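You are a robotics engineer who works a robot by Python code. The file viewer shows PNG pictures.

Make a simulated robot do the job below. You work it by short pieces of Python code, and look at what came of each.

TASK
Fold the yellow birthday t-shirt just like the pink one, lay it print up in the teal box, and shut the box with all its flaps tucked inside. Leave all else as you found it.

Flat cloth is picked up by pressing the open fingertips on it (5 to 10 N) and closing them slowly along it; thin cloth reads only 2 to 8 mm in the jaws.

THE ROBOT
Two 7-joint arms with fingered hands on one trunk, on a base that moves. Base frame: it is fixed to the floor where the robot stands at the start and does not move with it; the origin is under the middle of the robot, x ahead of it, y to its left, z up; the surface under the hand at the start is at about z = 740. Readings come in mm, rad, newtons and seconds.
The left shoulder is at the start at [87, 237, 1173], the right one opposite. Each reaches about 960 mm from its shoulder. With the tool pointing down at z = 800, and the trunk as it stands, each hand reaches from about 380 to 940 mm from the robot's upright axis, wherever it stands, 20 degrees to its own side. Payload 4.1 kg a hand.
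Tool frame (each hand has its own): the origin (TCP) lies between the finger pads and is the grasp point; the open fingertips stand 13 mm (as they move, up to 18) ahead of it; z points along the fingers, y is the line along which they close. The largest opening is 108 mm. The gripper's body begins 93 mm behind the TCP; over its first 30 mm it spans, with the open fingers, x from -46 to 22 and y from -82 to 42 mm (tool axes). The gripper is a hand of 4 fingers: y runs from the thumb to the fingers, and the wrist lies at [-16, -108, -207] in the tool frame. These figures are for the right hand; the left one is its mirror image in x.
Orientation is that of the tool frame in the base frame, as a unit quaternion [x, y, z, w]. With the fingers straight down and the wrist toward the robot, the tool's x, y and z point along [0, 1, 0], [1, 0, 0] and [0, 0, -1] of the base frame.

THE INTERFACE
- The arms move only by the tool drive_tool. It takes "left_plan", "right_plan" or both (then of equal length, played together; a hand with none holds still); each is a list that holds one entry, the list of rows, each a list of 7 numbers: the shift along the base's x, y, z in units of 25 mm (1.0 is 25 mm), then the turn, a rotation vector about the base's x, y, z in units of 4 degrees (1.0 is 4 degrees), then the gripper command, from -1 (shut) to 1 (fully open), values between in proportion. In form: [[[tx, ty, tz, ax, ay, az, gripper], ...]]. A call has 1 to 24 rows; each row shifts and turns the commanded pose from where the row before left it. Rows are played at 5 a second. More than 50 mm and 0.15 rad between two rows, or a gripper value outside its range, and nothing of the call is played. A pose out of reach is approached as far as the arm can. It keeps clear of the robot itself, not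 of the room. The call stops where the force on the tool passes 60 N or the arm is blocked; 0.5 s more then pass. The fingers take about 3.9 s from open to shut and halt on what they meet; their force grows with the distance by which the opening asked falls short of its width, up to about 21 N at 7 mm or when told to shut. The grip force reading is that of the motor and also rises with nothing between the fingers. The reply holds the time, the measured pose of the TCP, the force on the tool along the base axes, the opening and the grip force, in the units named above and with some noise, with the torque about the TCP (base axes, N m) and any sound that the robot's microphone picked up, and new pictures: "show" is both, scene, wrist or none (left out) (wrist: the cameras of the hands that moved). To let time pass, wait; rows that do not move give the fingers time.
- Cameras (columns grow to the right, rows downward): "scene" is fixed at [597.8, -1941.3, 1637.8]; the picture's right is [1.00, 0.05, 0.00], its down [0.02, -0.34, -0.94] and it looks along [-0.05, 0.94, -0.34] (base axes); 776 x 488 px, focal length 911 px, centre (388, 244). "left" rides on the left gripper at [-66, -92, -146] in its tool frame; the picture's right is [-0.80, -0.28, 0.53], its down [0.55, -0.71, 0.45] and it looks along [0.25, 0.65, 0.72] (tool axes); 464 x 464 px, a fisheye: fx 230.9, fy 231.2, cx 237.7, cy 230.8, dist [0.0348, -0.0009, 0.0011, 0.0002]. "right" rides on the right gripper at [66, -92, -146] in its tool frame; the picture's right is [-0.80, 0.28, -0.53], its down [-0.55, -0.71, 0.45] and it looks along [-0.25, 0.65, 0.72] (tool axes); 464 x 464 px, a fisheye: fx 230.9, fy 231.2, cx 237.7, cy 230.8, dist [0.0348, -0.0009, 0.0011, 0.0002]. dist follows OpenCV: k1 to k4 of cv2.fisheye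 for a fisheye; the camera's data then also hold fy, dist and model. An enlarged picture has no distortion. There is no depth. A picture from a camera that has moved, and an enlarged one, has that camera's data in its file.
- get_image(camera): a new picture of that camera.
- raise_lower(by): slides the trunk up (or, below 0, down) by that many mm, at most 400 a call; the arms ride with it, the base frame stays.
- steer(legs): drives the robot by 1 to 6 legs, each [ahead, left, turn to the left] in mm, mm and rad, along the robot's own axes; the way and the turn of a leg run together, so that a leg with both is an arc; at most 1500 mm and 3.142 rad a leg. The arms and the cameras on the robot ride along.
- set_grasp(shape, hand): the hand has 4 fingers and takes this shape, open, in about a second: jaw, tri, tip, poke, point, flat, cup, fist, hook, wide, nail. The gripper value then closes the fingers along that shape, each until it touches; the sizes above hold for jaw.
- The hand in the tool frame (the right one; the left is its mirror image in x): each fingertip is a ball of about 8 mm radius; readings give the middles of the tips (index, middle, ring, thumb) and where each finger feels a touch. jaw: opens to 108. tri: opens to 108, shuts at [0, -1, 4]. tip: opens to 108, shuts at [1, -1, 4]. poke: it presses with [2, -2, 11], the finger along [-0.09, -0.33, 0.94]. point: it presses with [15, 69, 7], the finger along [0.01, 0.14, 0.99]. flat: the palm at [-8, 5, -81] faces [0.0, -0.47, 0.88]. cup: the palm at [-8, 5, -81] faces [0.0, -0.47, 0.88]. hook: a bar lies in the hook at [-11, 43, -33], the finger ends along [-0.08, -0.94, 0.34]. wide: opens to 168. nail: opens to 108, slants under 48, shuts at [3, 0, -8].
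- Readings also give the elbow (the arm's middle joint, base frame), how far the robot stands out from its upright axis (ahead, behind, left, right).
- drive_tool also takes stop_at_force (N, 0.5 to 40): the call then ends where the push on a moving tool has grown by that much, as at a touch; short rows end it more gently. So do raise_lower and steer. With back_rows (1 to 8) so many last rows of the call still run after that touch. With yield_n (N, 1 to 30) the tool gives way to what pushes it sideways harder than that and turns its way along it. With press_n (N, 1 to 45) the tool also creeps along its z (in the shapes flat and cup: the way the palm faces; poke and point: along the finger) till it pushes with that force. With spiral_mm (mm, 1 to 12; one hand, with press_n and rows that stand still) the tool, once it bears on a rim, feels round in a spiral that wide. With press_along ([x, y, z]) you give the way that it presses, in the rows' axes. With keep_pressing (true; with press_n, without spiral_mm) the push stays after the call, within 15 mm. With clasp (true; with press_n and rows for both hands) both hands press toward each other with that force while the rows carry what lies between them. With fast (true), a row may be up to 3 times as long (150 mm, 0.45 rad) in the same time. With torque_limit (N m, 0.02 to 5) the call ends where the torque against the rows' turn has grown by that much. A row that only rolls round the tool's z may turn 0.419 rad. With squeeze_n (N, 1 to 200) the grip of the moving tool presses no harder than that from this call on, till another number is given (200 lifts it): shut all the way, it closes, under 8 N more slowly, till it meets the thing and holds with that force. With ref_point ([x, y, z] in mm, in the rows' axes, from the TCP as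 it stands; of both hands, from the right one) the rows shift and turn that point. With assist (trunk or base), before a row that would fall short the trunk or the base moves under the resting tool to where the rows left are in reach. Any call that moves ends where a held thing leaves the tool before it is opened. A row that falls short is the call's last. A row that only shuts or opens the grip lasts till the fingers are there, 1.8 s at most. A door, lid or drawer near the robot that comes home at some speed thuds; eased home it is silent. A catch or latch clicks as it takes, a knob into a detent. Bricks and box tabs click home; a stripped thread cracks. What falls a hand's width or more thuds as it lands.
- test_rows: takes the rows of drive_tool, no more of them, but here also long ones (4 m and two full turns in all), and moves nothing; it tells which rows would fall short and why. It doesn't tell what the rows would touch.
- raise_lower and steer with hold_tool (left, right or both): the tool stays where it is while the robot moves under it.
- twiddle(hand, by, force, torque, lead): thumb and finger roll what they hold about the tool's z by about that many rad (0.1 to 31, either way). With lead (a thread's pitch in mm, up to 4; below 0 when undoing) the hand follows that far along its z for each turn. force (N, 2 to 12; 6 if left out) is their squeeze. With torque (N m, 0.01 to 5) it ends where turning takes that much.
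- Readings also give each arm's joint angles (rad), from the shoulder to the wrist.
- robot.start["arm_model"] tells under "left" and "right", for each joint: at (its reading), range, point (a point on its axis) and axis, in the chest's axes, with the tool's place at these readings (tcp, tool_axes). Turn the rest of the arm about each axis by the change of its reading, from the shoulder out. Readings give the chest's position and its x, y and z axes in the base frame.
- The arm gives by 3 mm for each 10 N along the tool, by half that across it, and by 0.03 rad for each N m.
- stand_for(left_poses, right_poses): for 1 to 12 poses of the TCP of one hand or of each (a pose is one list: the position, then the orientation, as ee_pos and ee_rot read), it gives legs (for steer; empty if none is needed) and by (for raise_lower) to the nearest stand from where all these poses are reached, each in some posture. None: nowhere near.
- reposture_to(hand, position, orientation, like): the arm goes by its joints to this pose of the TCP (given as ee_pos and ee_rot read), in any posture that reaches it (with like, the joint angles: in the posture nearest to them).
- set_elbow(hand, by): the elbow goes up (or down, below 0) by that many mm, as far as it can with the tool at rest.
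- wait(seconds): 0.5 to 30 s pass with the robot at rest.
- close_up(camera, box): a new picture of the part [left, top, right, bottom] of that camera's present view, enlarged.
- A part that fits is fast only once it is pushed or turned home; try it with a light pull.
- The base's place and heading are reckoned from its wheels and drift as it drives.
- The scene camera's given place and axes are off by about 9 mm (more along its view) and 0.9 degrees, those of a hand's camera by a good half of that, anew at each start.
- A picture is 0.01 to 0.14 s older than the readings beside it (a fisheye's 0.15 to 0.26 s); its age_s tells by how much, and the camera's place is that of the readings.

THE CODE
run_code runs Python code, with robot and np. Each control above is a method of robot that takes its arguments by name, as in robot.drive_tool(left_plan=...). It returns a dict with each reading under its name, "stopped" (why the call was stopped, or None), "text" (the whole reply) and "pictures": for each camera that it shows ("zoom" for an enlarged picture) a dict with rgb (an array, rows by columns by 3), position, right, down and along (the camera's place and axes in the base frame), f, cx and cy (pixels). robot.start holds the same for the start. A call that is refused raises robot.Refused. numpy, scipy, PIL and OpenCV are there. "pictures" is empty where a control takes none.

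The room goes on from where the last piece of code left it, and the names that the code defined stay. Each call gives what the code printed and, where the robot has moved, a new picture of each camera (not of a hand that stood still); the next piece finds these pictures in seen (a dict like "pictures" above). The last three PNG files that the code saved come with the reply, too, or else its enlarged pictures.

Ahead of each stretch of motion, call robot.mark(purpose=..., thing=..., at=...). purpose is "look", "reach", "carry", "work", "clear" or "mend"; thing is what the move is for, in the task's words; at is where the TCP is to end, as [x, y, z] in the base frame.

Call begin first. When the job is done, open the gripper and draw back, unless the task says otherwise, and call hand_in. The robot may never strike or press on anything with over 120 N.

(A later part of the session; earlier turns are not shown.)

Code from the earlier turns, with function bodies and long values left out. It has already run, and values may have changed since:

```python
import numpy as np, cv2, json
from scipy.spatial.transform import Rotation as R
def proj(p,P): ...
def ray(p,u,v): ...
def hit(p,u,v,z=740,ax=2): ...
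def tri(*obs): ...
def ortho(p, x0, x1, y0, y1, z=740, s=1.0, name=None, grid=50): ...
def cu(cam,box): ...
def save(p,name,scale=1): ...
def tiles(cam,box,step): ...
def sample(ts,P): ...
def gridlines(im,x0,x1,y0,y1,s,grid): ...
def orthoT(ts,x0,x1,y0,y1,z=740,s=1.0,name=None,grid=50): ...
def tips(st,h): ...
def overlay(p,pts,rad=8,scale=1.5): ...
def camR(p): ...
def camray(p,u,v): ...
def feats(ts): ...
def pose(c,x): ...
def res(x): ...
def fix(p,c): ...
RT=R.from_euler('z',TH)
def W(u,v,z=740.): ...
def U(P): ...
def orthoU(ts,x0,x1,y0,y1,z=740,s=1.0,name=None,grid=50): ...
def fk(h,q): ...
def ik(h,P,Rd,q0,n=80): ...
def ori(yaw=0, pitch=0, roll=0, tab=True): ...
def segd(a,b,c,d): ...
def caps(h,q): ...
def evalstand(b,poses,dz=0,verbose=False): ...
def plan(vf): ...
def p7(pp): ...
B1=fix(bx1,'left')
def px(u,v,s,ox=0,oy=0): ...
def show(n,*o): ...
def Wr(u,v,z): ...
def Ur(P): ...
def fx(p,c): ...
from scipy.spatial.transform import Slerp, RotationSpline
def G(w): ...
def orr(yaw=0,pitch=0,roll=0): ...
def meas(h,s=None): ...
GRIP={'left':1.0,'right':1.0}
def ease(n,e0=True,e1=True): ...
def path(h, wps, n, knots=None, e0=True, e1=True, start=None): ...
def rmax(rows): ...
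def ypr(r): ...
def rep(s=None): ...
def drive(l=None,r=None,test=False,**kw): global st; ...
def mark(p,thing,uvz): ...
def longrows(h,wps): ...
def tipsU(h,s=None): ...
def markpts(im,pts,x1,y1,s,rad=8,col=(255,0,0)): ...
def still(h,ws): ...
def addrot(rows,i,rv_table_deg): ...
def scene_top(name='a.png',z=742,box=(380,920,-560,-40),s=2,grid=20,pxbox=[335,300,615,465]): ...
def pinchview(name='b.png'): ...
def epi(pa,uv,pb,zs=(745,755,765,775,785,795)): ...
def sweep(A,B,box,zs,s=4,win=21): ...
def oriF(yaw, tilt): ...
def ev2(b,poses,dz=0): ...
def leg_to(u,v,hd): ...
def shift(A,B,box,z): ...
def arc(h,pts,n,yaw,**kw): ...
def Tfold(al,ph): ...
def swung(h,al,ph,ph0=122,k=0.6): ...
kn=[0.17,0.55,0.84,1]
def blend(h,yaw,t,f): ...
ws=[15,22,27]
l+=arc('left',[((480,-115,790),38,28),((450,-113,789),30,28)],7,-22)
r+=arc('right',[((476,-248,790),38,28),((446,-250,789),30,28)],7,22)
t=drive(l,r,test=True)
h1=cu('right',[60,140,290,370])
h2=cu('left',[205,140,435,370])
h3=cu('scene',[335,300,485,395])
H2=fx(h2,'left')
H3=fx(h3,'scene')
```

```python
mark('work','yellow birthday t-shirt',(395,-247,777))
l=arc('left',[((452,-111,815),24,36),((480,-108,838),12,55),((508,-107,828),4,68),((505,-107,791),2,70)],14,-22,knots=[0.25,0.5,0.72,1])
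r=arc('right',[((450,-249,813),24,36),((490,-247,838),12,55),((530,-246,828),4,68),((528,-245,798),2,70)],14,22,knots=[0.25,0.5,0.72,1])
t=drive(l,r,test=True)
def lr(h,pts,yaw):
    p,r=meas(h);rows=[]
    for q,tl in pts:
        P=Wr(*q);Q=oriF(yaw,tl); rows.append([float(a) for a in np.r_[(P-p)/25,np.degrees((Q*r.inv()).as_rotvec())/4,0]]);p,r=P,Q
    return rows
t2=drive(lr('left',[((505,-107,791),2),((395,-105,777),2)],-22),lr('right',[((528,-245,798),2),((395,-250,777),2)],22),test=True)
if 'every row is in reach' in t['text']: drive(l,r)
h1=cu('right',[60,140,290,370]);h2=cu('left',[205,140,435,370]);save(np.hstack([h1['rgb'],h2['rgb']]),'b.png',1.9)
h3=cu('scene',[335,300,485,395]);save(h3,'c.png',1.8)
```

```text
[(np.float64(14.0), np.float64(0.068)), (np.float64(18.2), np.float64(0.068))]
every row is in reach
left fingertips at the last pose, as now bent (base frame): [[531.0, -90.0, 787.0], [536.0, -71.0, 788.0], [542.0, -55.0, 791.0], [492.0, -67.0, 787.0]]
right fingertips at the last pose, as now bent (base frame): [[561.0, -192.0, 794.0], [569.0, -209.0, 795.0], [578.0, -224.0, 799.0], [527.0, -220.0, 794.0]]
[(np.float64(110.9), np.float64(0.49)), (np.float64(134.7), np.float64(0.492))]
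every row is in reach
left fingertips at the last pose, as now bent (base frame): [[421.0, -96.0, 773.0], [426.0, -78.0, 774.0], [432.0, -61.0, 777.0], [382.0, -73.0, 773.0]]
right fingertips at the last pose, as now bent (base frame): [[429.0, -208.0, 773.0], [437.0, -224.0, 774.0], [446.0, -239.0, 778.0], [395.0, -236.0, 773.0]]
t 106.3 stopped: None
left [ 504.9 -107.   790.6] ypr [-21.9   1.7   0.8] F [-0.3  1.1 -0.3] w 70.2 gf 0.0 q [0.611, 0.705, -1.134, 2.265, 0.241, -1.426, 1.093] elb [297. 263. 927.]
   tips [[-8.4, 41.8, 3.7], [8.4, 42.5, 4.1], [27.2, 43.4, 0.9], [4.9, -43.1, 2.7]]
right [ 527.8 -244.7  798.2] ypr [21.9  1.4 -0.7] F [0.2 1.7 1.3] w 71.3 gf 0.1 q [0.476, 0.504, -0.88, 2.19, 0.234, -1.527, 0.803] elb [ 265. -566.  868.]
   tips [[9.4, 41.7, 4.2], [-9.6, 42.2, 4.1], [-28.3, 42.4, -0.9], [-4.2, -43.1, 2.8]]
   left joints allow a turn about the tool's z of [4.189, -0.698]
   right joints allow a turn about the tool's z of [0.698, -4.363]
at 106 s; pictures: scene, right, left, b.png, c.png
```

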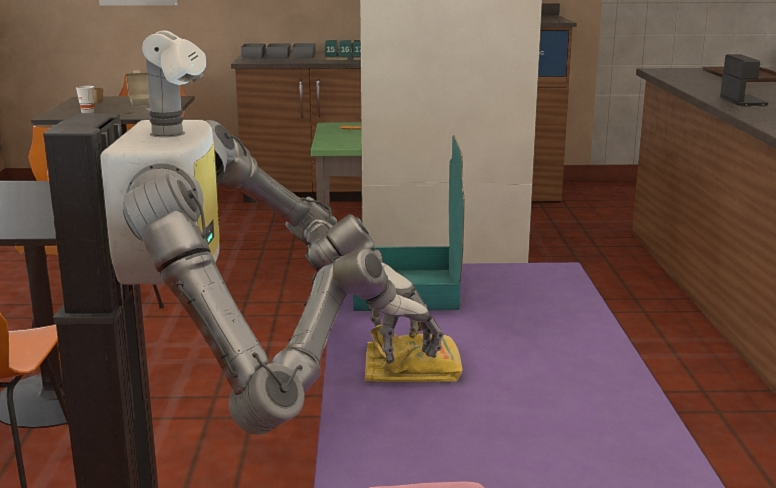

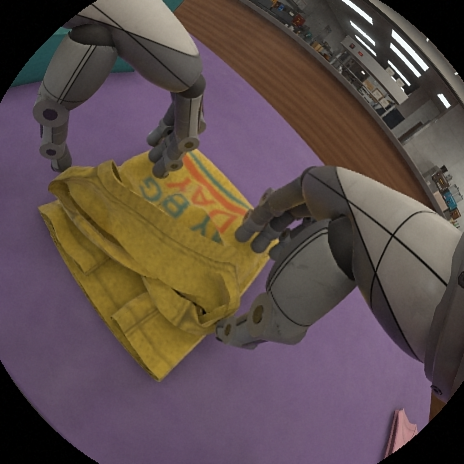

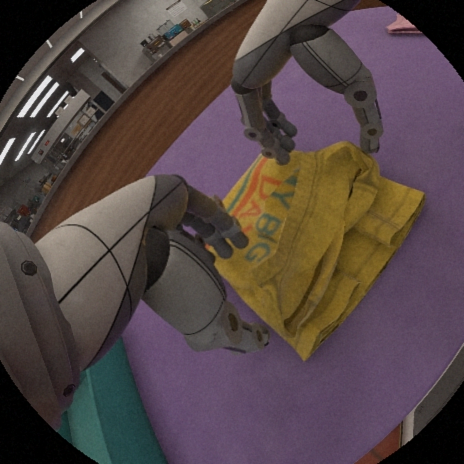

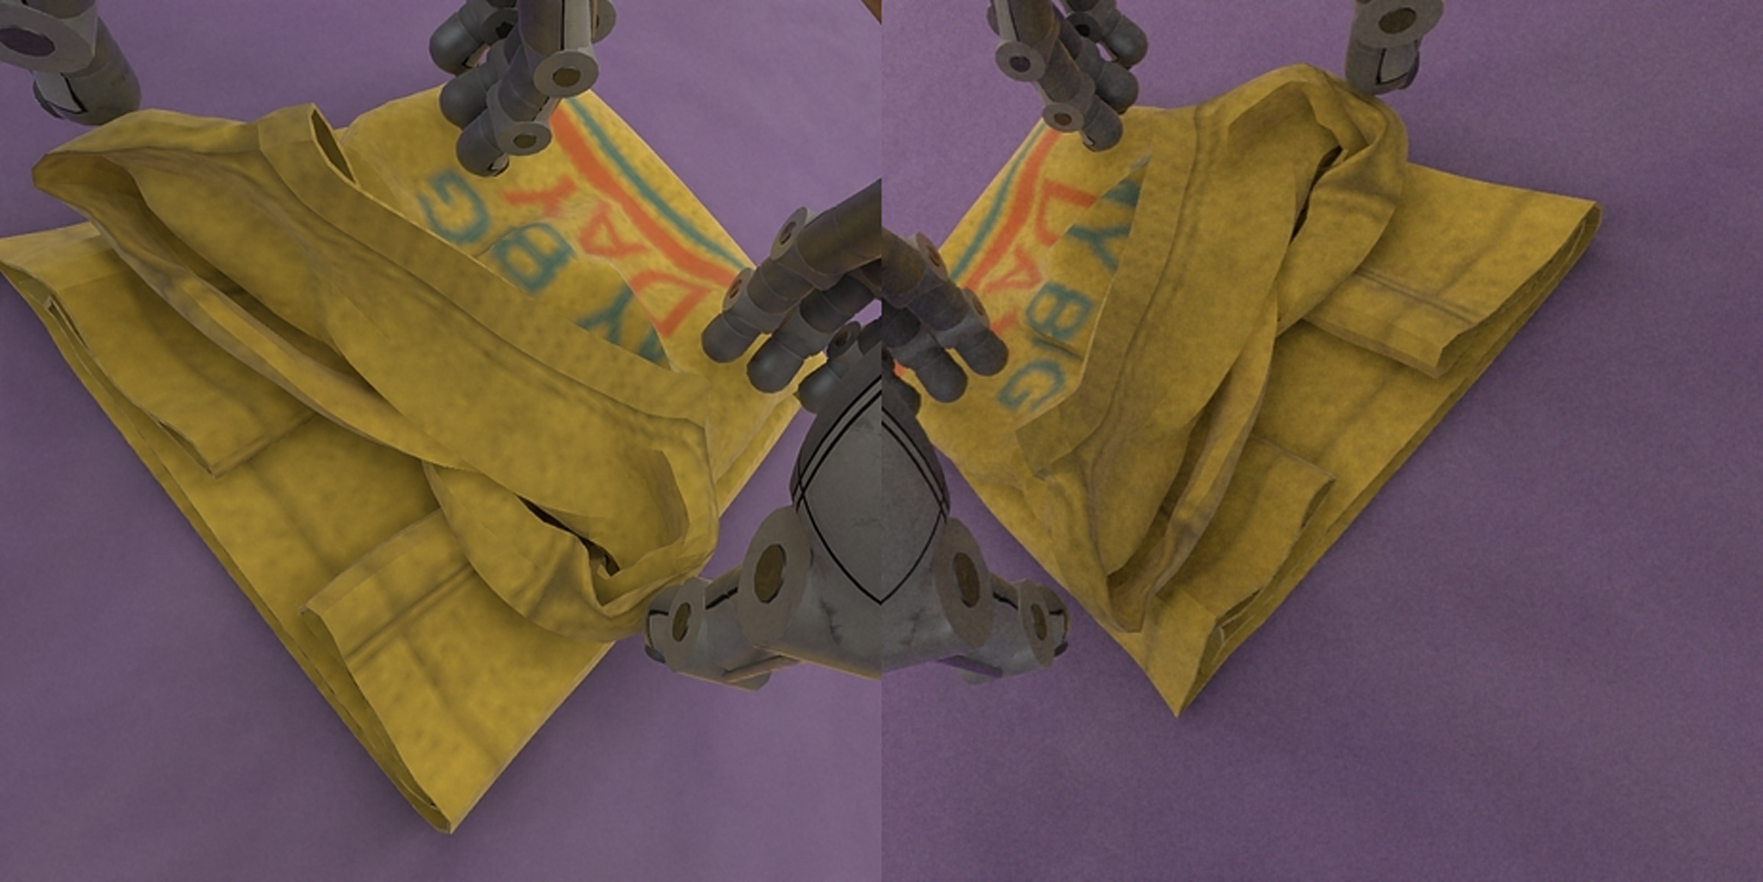

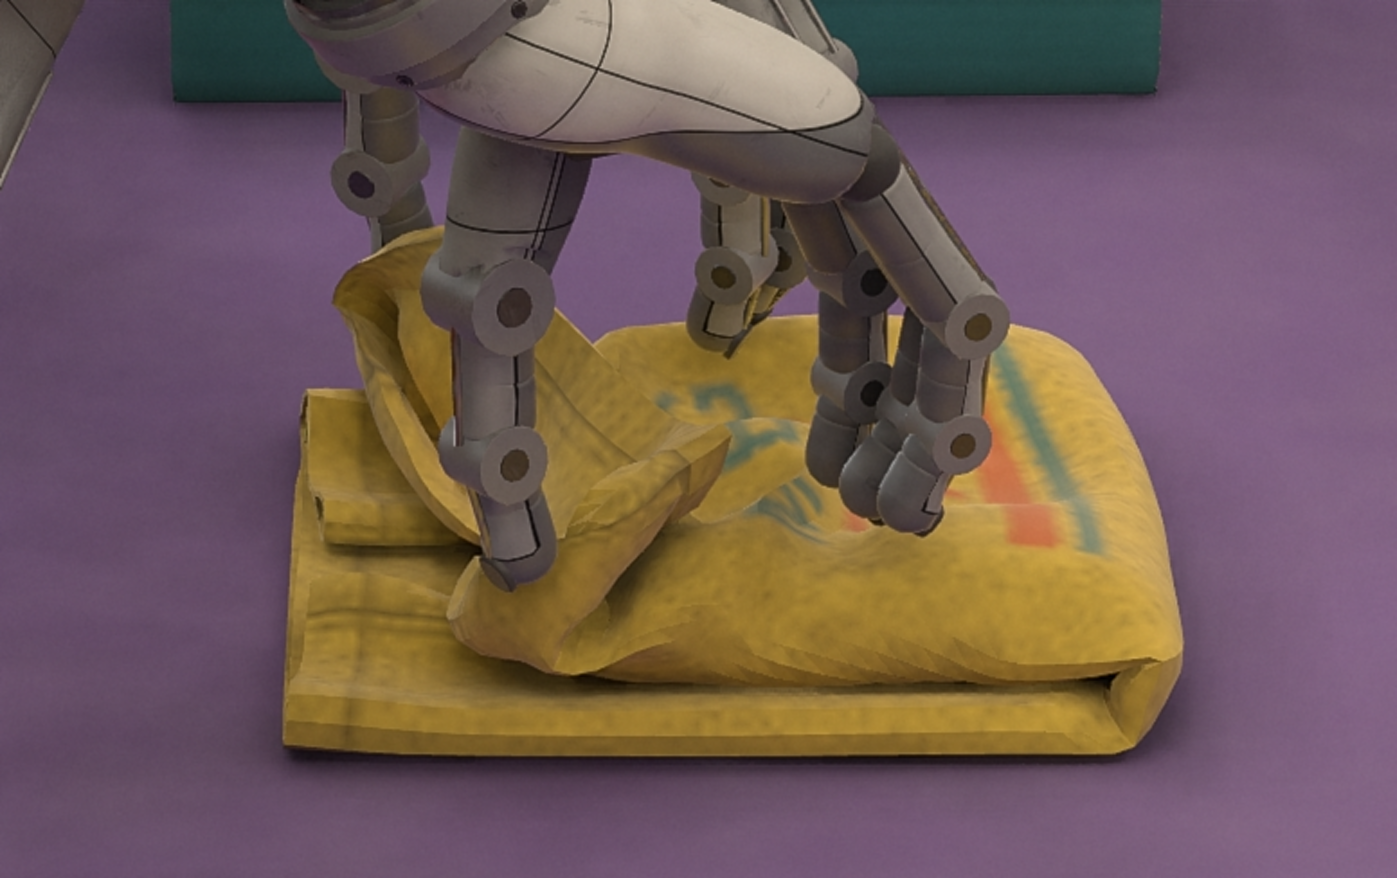

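```python
l=arc('left',[((475,-107,788),2,70),((440,-106,786),2,70),((415,-105,781),2,70)],12,-22,knots=[0.35,0.72,1])
r=arc('right',[((488,-245,797),2,70),((447,-247,792),2,70),((417,-249,783),2,70)],12,22,knots=[0.35,0.72,1])
drive(l,r)
h1=cu('right',[60,140,290,370]);h2=cu('left',[205,140,435,370]);save(np.hstack([h1['rgb'],h2['rgb']]),'b.png',1.9)
h3=cu('scene',[335,300,485,395]);save(h3,'c.png',1.8)
```

```text
t 108.9 stopped: None
left [ 415.1 -104.6  781.4] ypr [-21.9   2.2   0.9] F [-0.2  0.1 -0.4] w 70.2 gf 0.1 q [0.471, 0.702, -1.253, 2.438, 0.021, -1.545, 1.148] elb [248. 271. 897.]
   tips [[-8.4, 41.8, 3.7], [8.4, 42.5, 4.1], [27.2, 43.4, 0.9], [4.9, -43.1, 2.7]]
right [ 417.2 -248.8  782.7] ypr [21.7  1.8 -1. ] F [1.2 0.4 0.7] w 71.3 gf 0.0 q [0.284, 0.529, -1.037, 2.412, -0.012, -1.609, 0.866] elb [ 189. -581.  840.]
   tips [[9.4, 41.7, 4.2], [-9.6, 42.2, 4.1], [-28.3, 42.4, -0.9], [-4.2, -43.1, 2.8]]
   left joints allow a turn about the tool's z of [5.585, -0.698]
   right joints allow a turn about the tool's z of [0.698, -5.585]
at 109 s; pictures: scene, right, left, b.png, c.png
```

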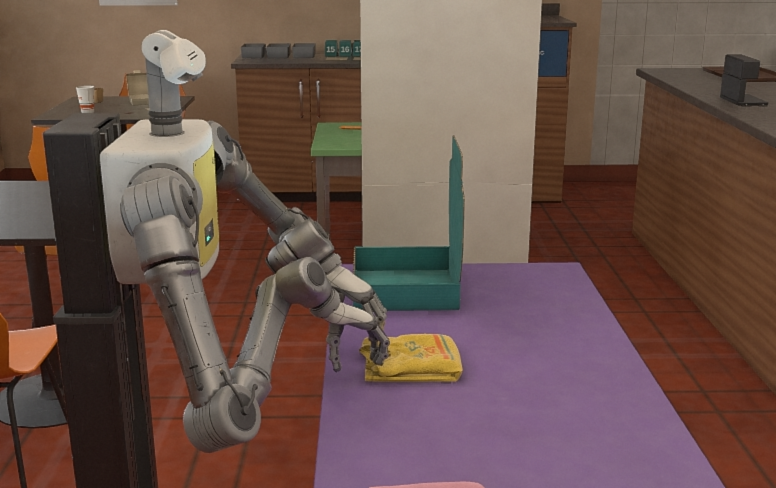

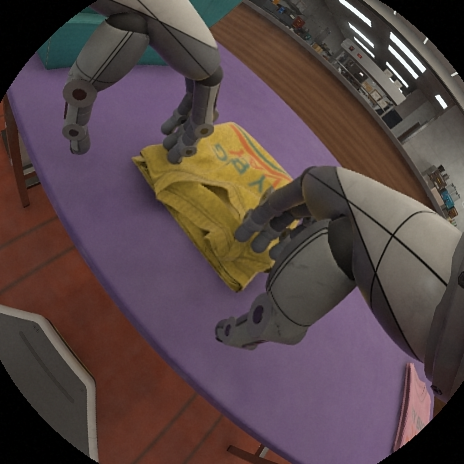

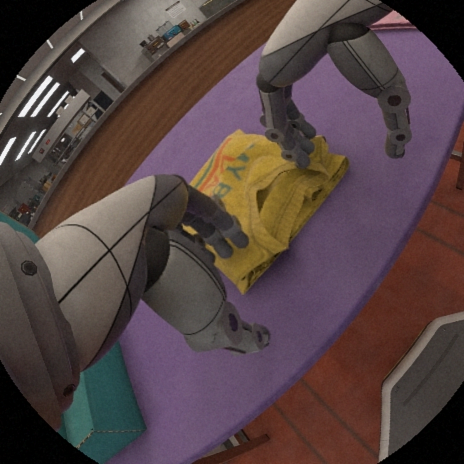

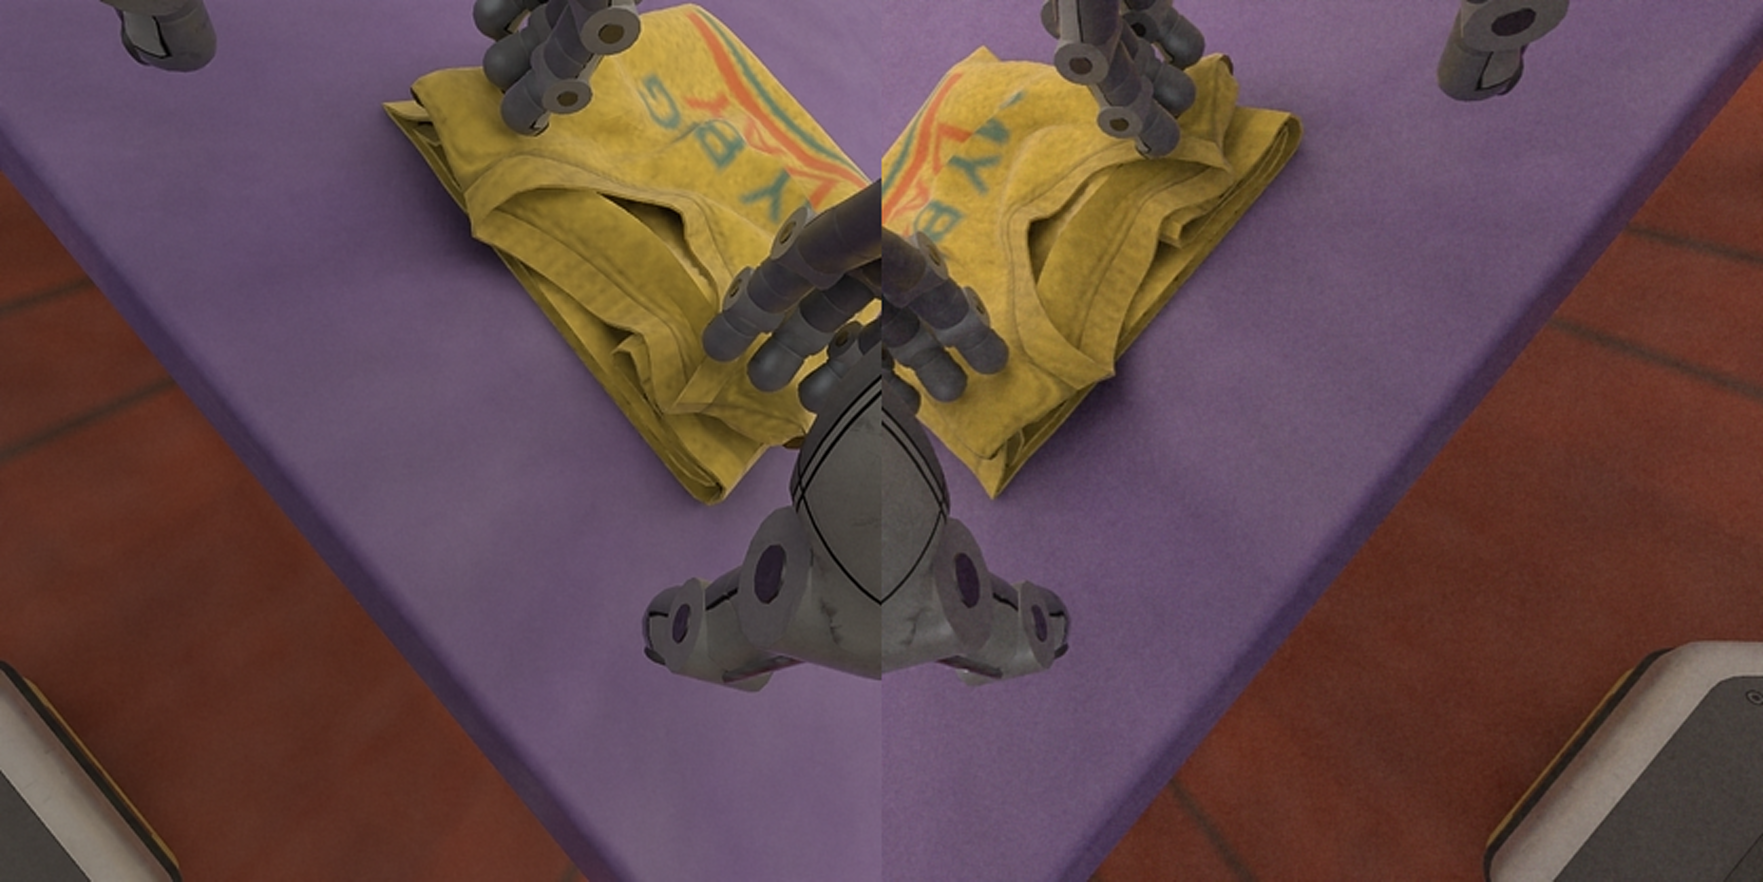

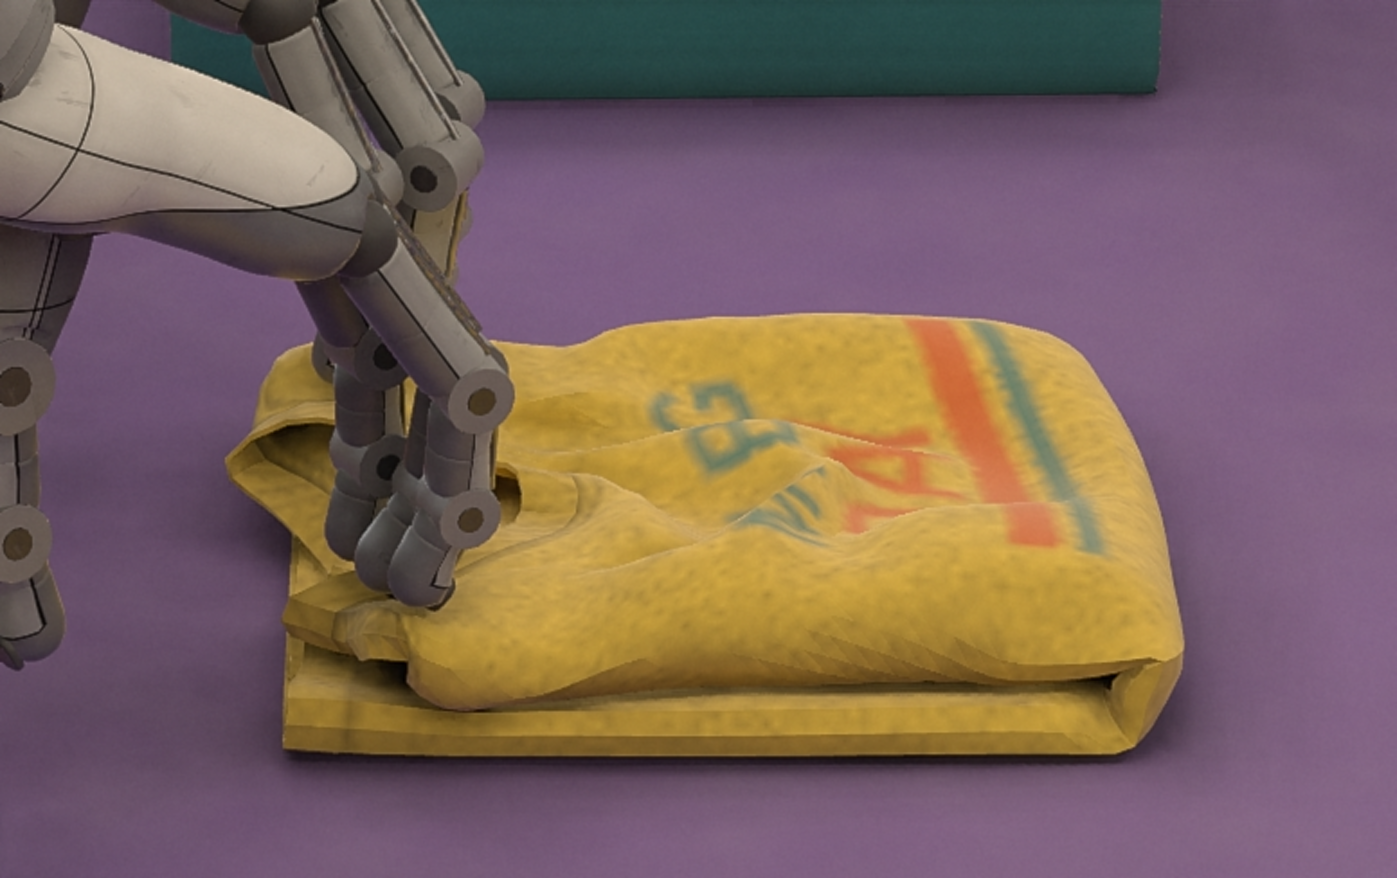

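```python
tr=fx(tiles('right',[120,100,310,300],110),'right'); tl=fx(tiles('left',[180,110,360,300],110),'left')
box=(400,680,-300,-60); zs=np.arange(740,800,1.0)
H,C=sweep(tr,tl,box,zs,s=3,win=27)
v=cv2.applyColorMap(np.uint8((H-740)/60*255),cv2.COLORMAP_JET)[...,::-1].copy(); v[C<0.35]=0
v=gridlines(v,*box,3,20)
save(np.hstack([orthoU(tr,*box,z=768,s=3,grid=20),orthoU(tl,*box,z=768,s=3,grid=20),v]),'a.png')
for u in range(630,420,-20): print(u,[int(H[int((680-u)*3),int((-60-w)*3)]) if C[int((680-u)*3),int((-60-w)*3)]>0.35 else 0 for w in range(-100,-275,-15)])
```

```text
630 [0, 0, 0, 0, 768, 0, 0, 0, 745, 0, 0, 749]
610 [0, 0, 0, 773, 774, 776, 776, 778, 0, 0, 0, 746]
590 [0, 746, 0, 777, 766, 764, 765, 0, 0, 0, 777, 0]
570 [0, 0, 0, 764, 764, 0, 749, 747, 0, 0, 0, 0]
550 [0, 0, 0, 0, 770, 781, 769, 0, 0, 784, 0, 775]
530 [0, 0, 0, 752, 768, 761, 778, 0, 0, 0, 0, 760]
510 [783, 0, 783, 0, 761, 768, 766, 771, 764, 784, 0, 754]
490 [0, 754, 0, 742, 763, 771, 761, 764, 0, 753, 0, 0]
470 [0, 0, 0, 767, 768, 767, 771, 768, 0, 0, 792, 0]
450 [758, 771, 775, 770, 756, 753, 750, 759, 755, 765, 771, 751]
430 [745, 742, 746, 768, 752, 749, 754, 749, 751, 762, 749, 753]
at 109 s; pictures: none, as the robot has not moved
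```

View /workdir/runs/start0/a.png

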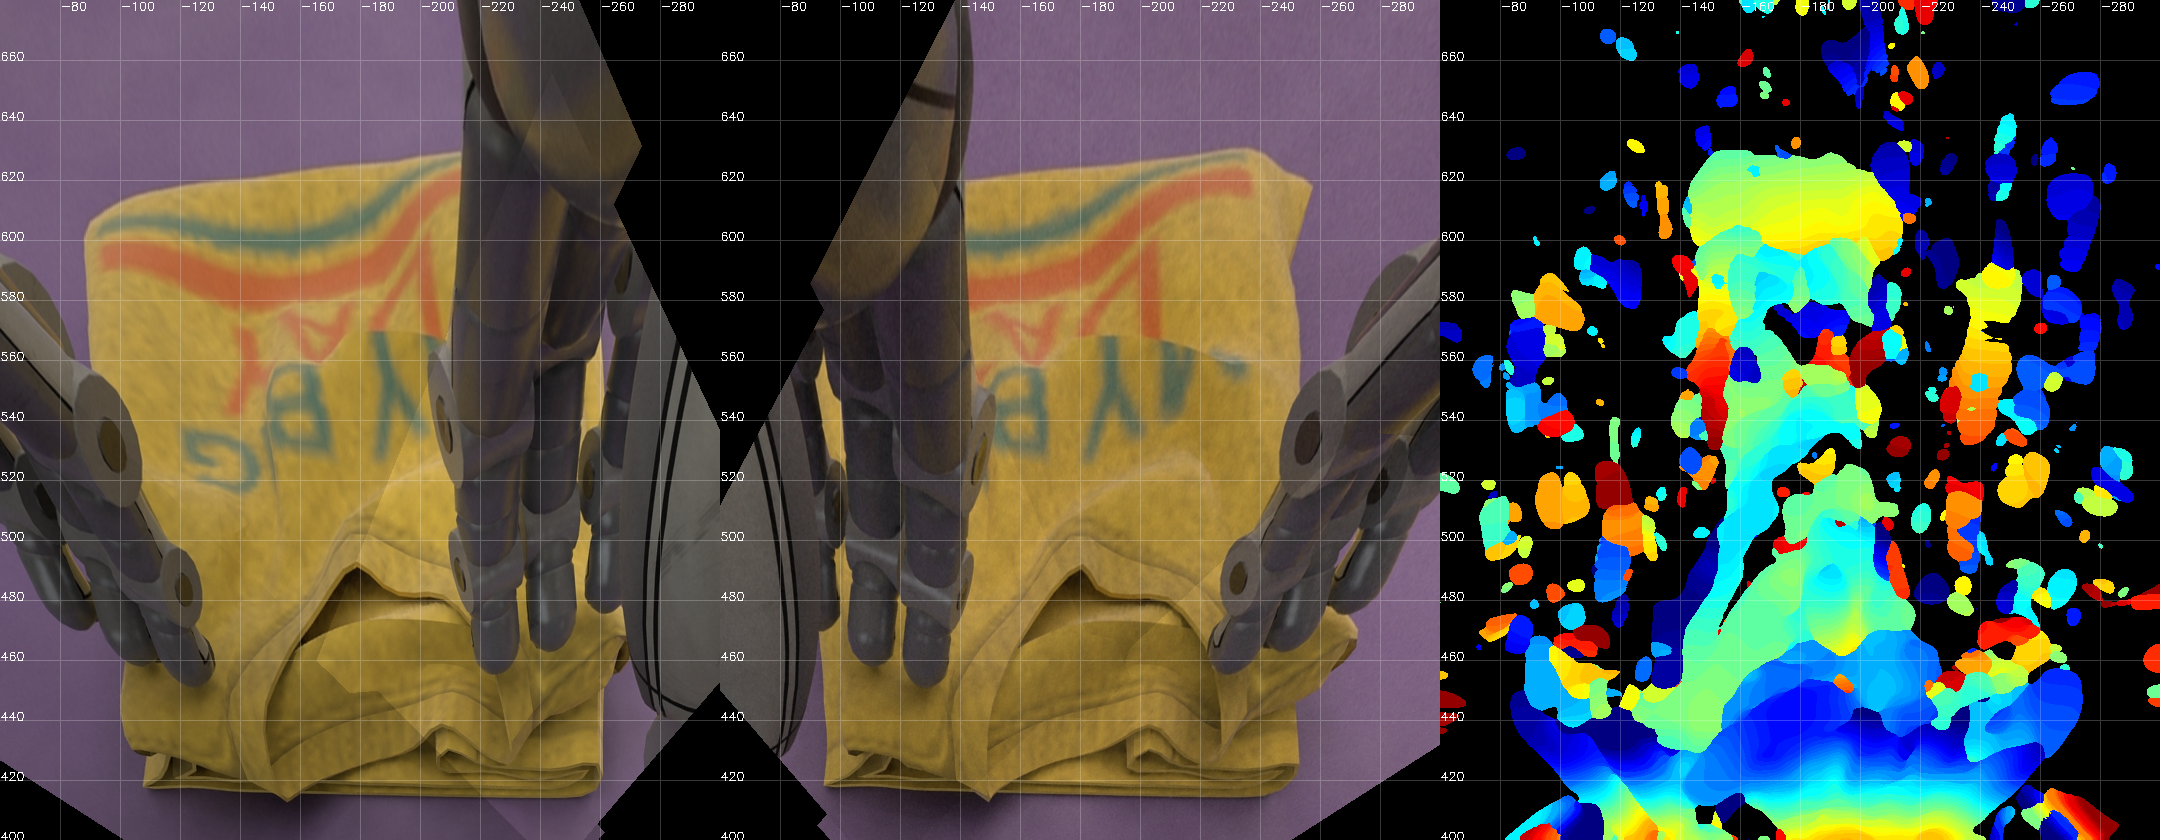

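```python
mark('work','yellow birthday t-shirt',(394,-250,770))
l=arc('left',[((415,-105,768),2,70),((414,-103,767),2,70)],8,-22,knots=[0.35,1])
r=arc('right',[((417,-249,771),2,70),((394,-250,770),2,70)],8,22,knots=[0.35,1])
drive(l,r)
h1=cu('right',[90,100,320,330]);h2=cu('left',[175,100,405,330]);save(np.hstack([h1['rgb'],h2['rgb']]),'b.png',1.9)
h3=cu('scene',[335,300,485,395]);save(h3,'c.png',1.8)
```

```text
t 111.0 stopped: None
left [ 414.4 -104.   767.1] ypr [-21.9   1.7   0.8] F [ 0.3 -1.  -0.1] w 71.0 gf 0.2 q [0.452, 0.703, -1.258, 2.407, 0.009, -1.51, 1.147] elb [241. 273. 894.]
   tips [[-8.4, 41.8, 3.7], [9.8, 43.0, 3.8], [27.2, 43.4, 0.9], [4.9, -43.1, 2.7]]
right [ 393.6 -250.3  770. ] ypr [22.3  1.9 -0.4] F [1.9 1.6 1.4] w 71.3 gf 0.0 q [0.22, 0.541, -1.073, 2.431, -0.073, -1.576, 0.864] elb [ 165. -587.  835.]
   tips [[9.4, 41.7, 4.2], [-9.6, 42.2, 4.1], [-28.3, 42.4, -0.9], [-4.2, -43.1, 2.8]]
   left joints allow a turn about the tool's z of [5.585, -0.698]
   right joints allow a turn about the tool's z of [0.873, -5.585]
at 111 s; pictures: scene, right, left, b.png, c.png
```

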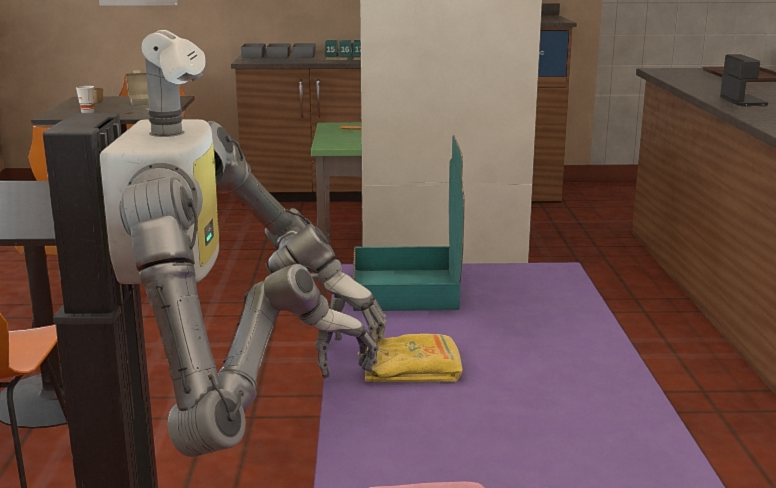

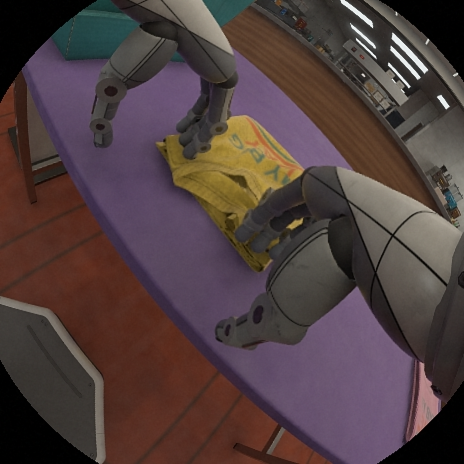

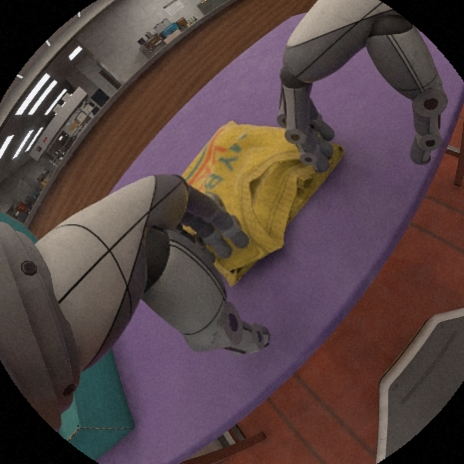

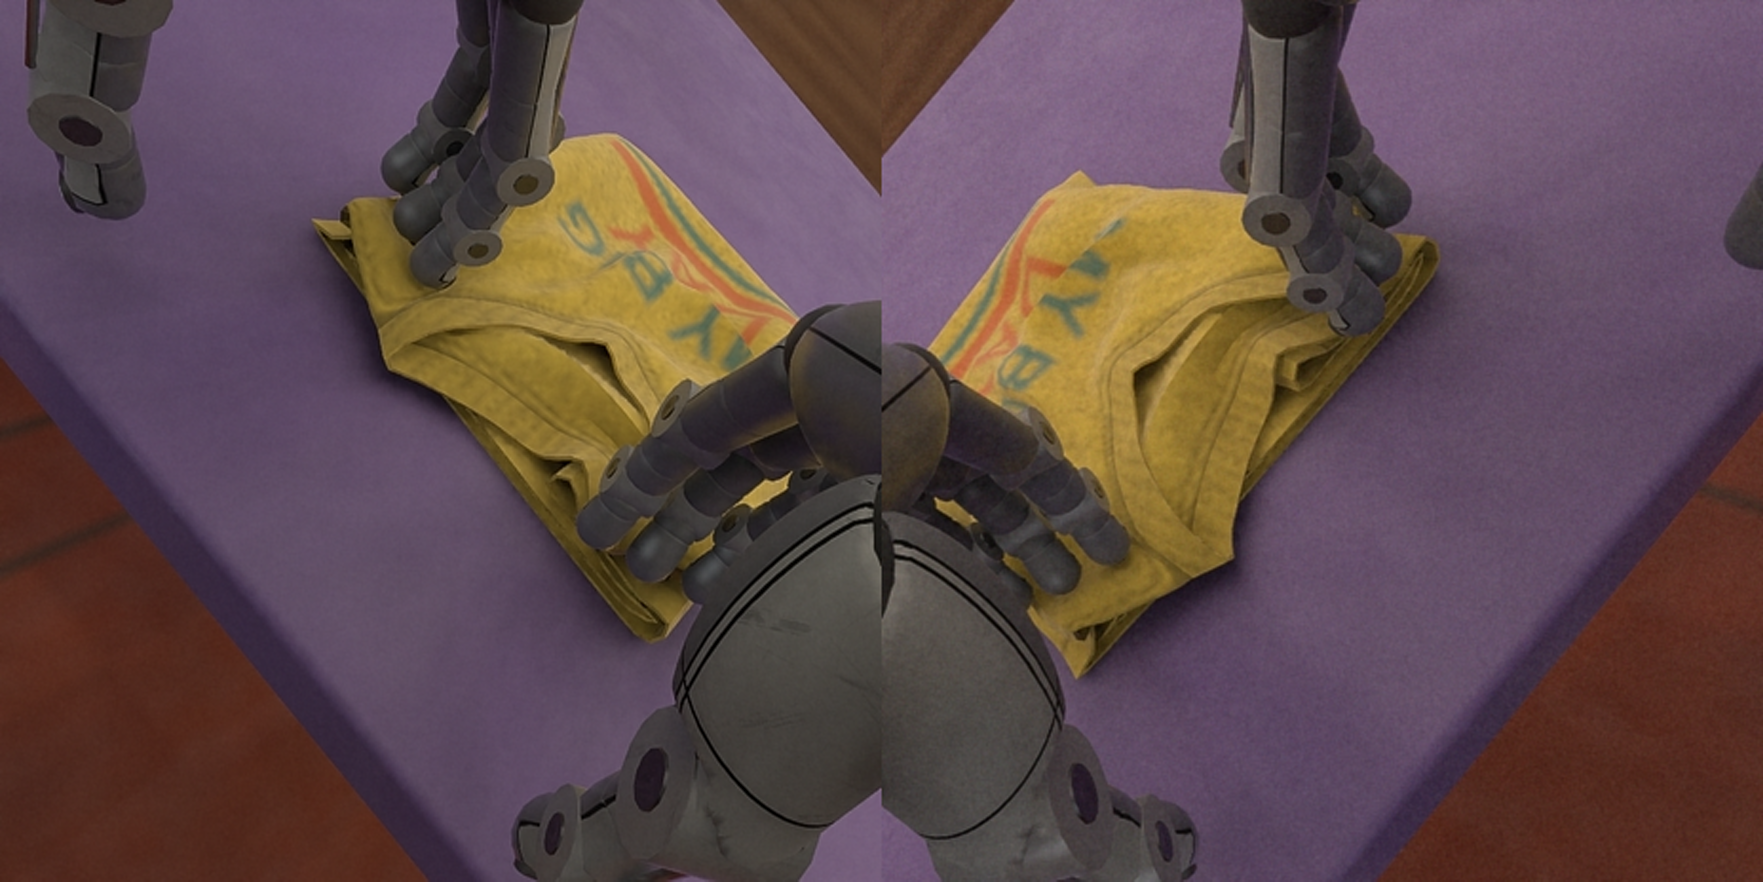

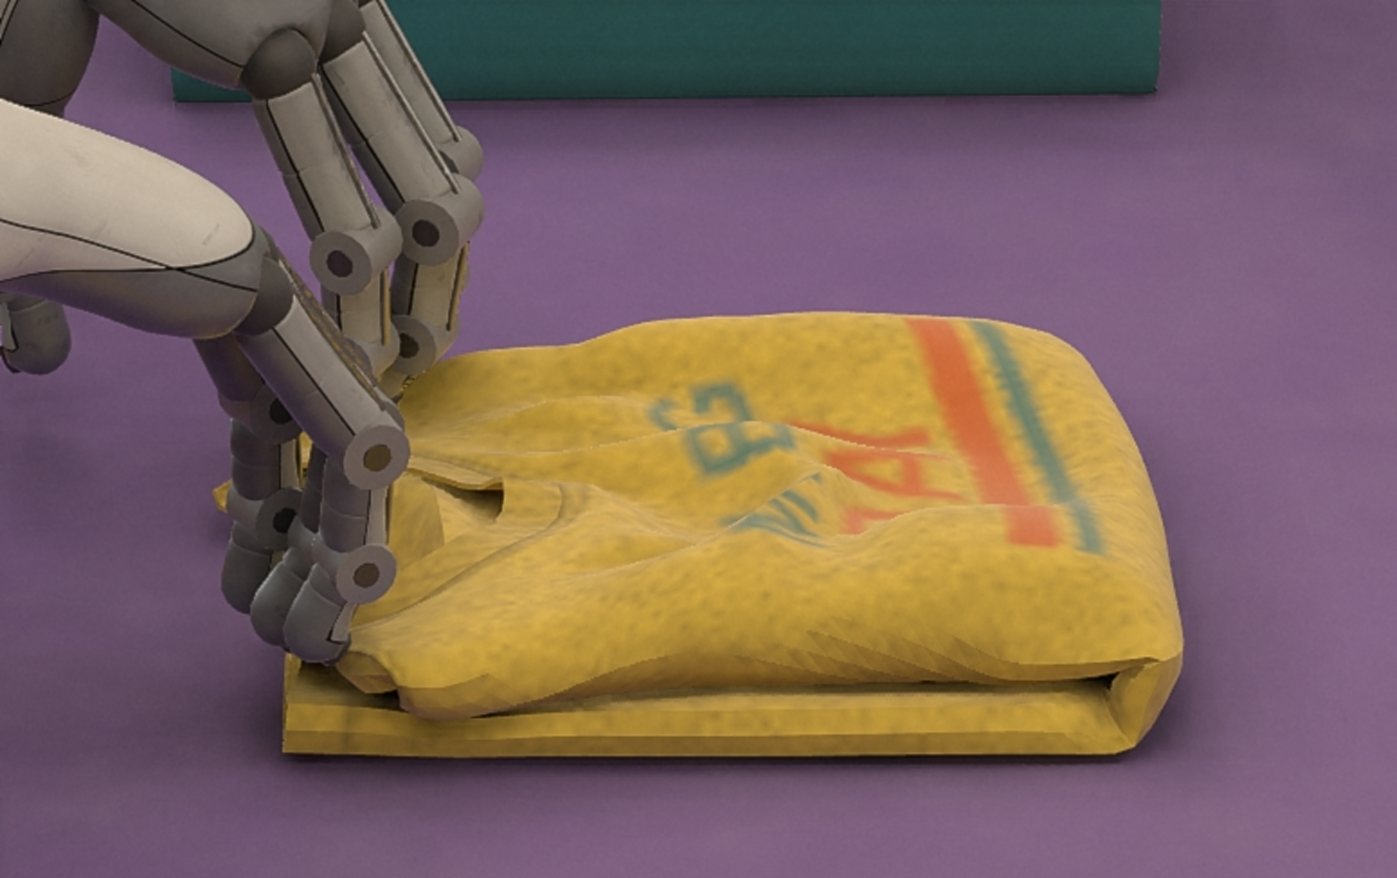

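```python
for uv in[(45,787),(200,712),(400,620)]: print('pillar foot',U(hit(B1,*px(*uv,1.7),z=0)))
g=fx(cu('right',[0,60,160,220]),'right'); save(g,'a.png',2)
g2=fx(cu('left',[170,384,290,464]),'left'); save(g2,'b.png',2)
img=fx(robot.get_image(camera='right')['pictures']['right'],'right')
print('left leg foot',U(hit(img,35,203,z=0)),'right leg',U(hit(img,236,444,z=0)))
sc=fx(robot.get_image(camera='scene')['pictures']['scene'],'scene')
print('green table leg',U(hit(sc,324,302,z=0)),'chair',U(hit(sc,80,454,z=0)),U(hit(sc,70,328,z=450)),'pedestal',U(hit(sc,95,405,z=0)))
P4=[('grasp',((621,-243,755),oriF(22,0)),((608,-118,755),oriF(-22,0))),('up',((520,-243,1050),oriF(22,10)),((510,-118,1050),oriF(-22,10)))]
ev2((-5,-182,0),P4)
P5=[('up',((520,196,1050),oriF(22,10)),((510,321,1050),oriF(-22,10))),('touch',((440,196,965),oriF(22,5)),((440,321,965),oriF(-22,5))),('end',((622,196,770),oriF(22,15)),((622,321,770),oriF(-22,15)))]
ev2((-5,259,0),P5)
```

```text
pillar foot [ 311.745 5051.184    0.   ]
pillar foot [ 336.172 3231.761    0.   ]
pillar foot [ 345.206 1774.279    0.   ]
left leg foot [393.461 408.653   0.   ] right leg [ 400.475 -894.172    0.   ]
green table leg [ 239.053 1954.534    0.   ] chair [-513.171  667.52     0.   ] [-498.338  679.022  450.   ] pedestal [-555.892  998.424    0.   ]
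grasp 23
   R 0 [ 0.57  0.45 -0.85  1.83  0.34 -1.3   0.71] [ 305. -544.  884.] [ 527. -299.  962.]
   L 0 [ 0.85  0.71 -1.3   1.91  0.42 -1.11  1.15] [364. 242. 988.] [514. -62. 962.]
up 17
   R 3 [ 0.96  0.56 -0.69  2.48  0.65 -1.98  1.04] [ 406. -553. 1011.] [ 394. -298. 1238.]
   L 15 [ 0.97  0.57 -0.7   2.48  0.67 -1.98  1.05] [ 407.  192. 1015.] [ 394.  -66. 1239.]
up 17
   R 4 [ 0.95  0.57 -0.68  2.48  0.65 -1.98  1.03] [ 405. -113. 1010.] [ 394.  141. 1238.]
   L 14 [ 0.97  0.57 -0.7   2.48  0.67 -1.98  1.06] [ 408.  632. 1016.] [ 393.  373. 1239.]
touch -11
   R 60 [ 0.71  0.44 -0.8   2.48  0.43 -1.98  0.95] [348. -89. 917.] [ 378.  157. 1149.]
   L 59 [ 0.72  0.44 -0.81  2.48  0.43 -1.98  0.96] [351. 609. 919.] [ 377.  360. 1150.]
end 22
   R 0 [ 0.51  0.5  -0.94  1.9   0.02 -1.15  0.82] [ 279. -124.  875.] [477. 140. 946.]
   L 0 [ 0.51  0.51 -0.95  1.9   0.02 -1.15  0.84] [282. 644. 877.] [477. 377. 946.]
at 111 s; pictures: a.png, b.png
```

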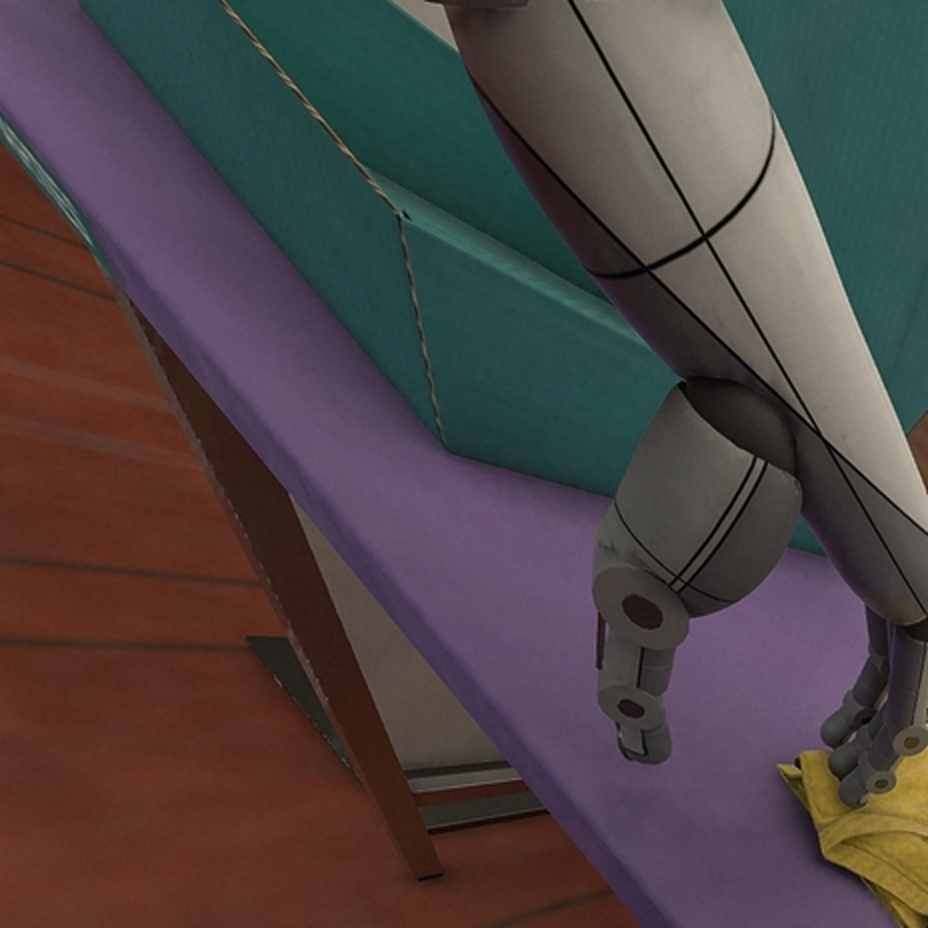

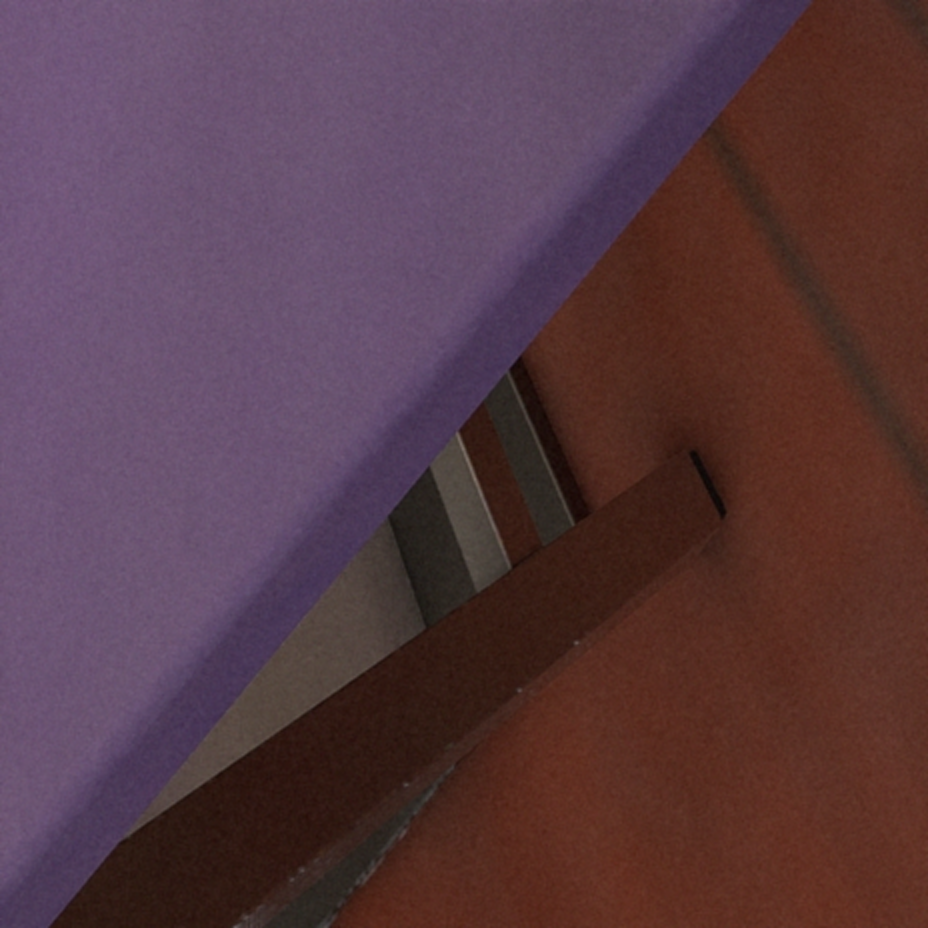

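```python
for uv in[(400,772),(510,762),(428,830),(247,637),(420,880)]: print(uv,np.round(U(hit(g,*px(*uv,2),z=0))))
V0={'right':img}
mark('reach','yellow birthday t-shirt',(621,-243,757))
l=arc('left',[((418,-104,800),4,68),((480,-108,835),4,60),((590,-116,835),0,52)],12,-22,knots=[0.22,0.55,1])
r=arc('right',[((398,-250,802),4,68),((475,-248,835),4,60),((603,-244,835),0,52)],12,22,knots=[0.22,0.55,1])
t=drive(l,r,test=True)
if 'every row is in reach' in t['text']: drive(l,r)
tr=fx(tiles('right',[0,170,300,464],120),'right'); tl=fx(tiles('left',[180,170,464,464],120),'left')
box=(400,680,-300,-60); zs=np.arange(740,800,1.0)
H,C=sweep(tr,tl,box,zs,s=2.6,win=24)
v=cv2.applyColorMap(np.uint8((H-740)/60*255),cv2.COLORMAP_JET)[...,::-1].copy(); v[C<0.35]=0
v=gridlines(v,*box,2.6,20)
save(np.hstack([orthoU(tr,*box,z=765,s=2.6,grid=20),orthoU(tl,*box,z=765,s=2.6,grid=20),v]),'a.png')
h3=cu('scene',[345,310,485,398]);save(h3,'c.png',1.8)
```

```text
(400, 772) [446. 627.   0.]
(510, 762) [596. 624.   0.]
(428, 830) [426. 503.   0.]
(247, 637) [399. 929.   0.]
(420, 880) [377. 414.   0.]
[(np.float64(24.5), np.float64(0.016)), (np.float64(29.6), np.float64(0.016))]
every row is in reach
left fingertips at the last pose, as now bent (base frame): [[635.0, -98.0, 831.0], [642.0, -80.0, 831.0], [647.0, -64.0, 834.0], [558.0, -59.0, 832.0]]
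right fingertips at the last pose, as now bent (base frame): [[655.0, -177.0, 830.0], [663.0, -194.0, 831.0], [672.0, -209.0, 835.0], [585.0, -227.0, 832.0]]
t 113.9 stopped: None
left [ 590.1 -115.4  835.2] ypr [-22.2   0.1  -0.4] F [ 0.3 -0.1 -0.8] w 51.6 gf 0.0 q [0.778, 0.674, -1.014, 2.091, 0.497, -1.388, 0.995] elb [349. 241. 966.]
   tips [[-9.3, 33.6, 4.4], [10.0, 34.2, 3.9], [27.6, 35.2, -0.1], [3.7, -34.0, 2.3]]
right [ 603.5 -243.9  835.4] ypr [22.   0.1 -0.2] F [-1.4  1.3  1.6] w 52.5 gf 0.1 q [0.632, 0.468, -0.763, 2.023, 0.41, -1.524, 0.716] elb [ 319. -545.  900.]
   tips [[8.9, 34.0, 4.6], [-10.1, 33.2, 4.0], [-27.5, 33.8, 0.3], [-3.5, -34.2, 2.9]]
   left joints allow a turn about the tool's z of [3.84, -0.873]
   right joints allow a turn about the tool's z of [0.698, -4.014]
at 114 s; pictures: scene, right, left, a.png, c.png
```

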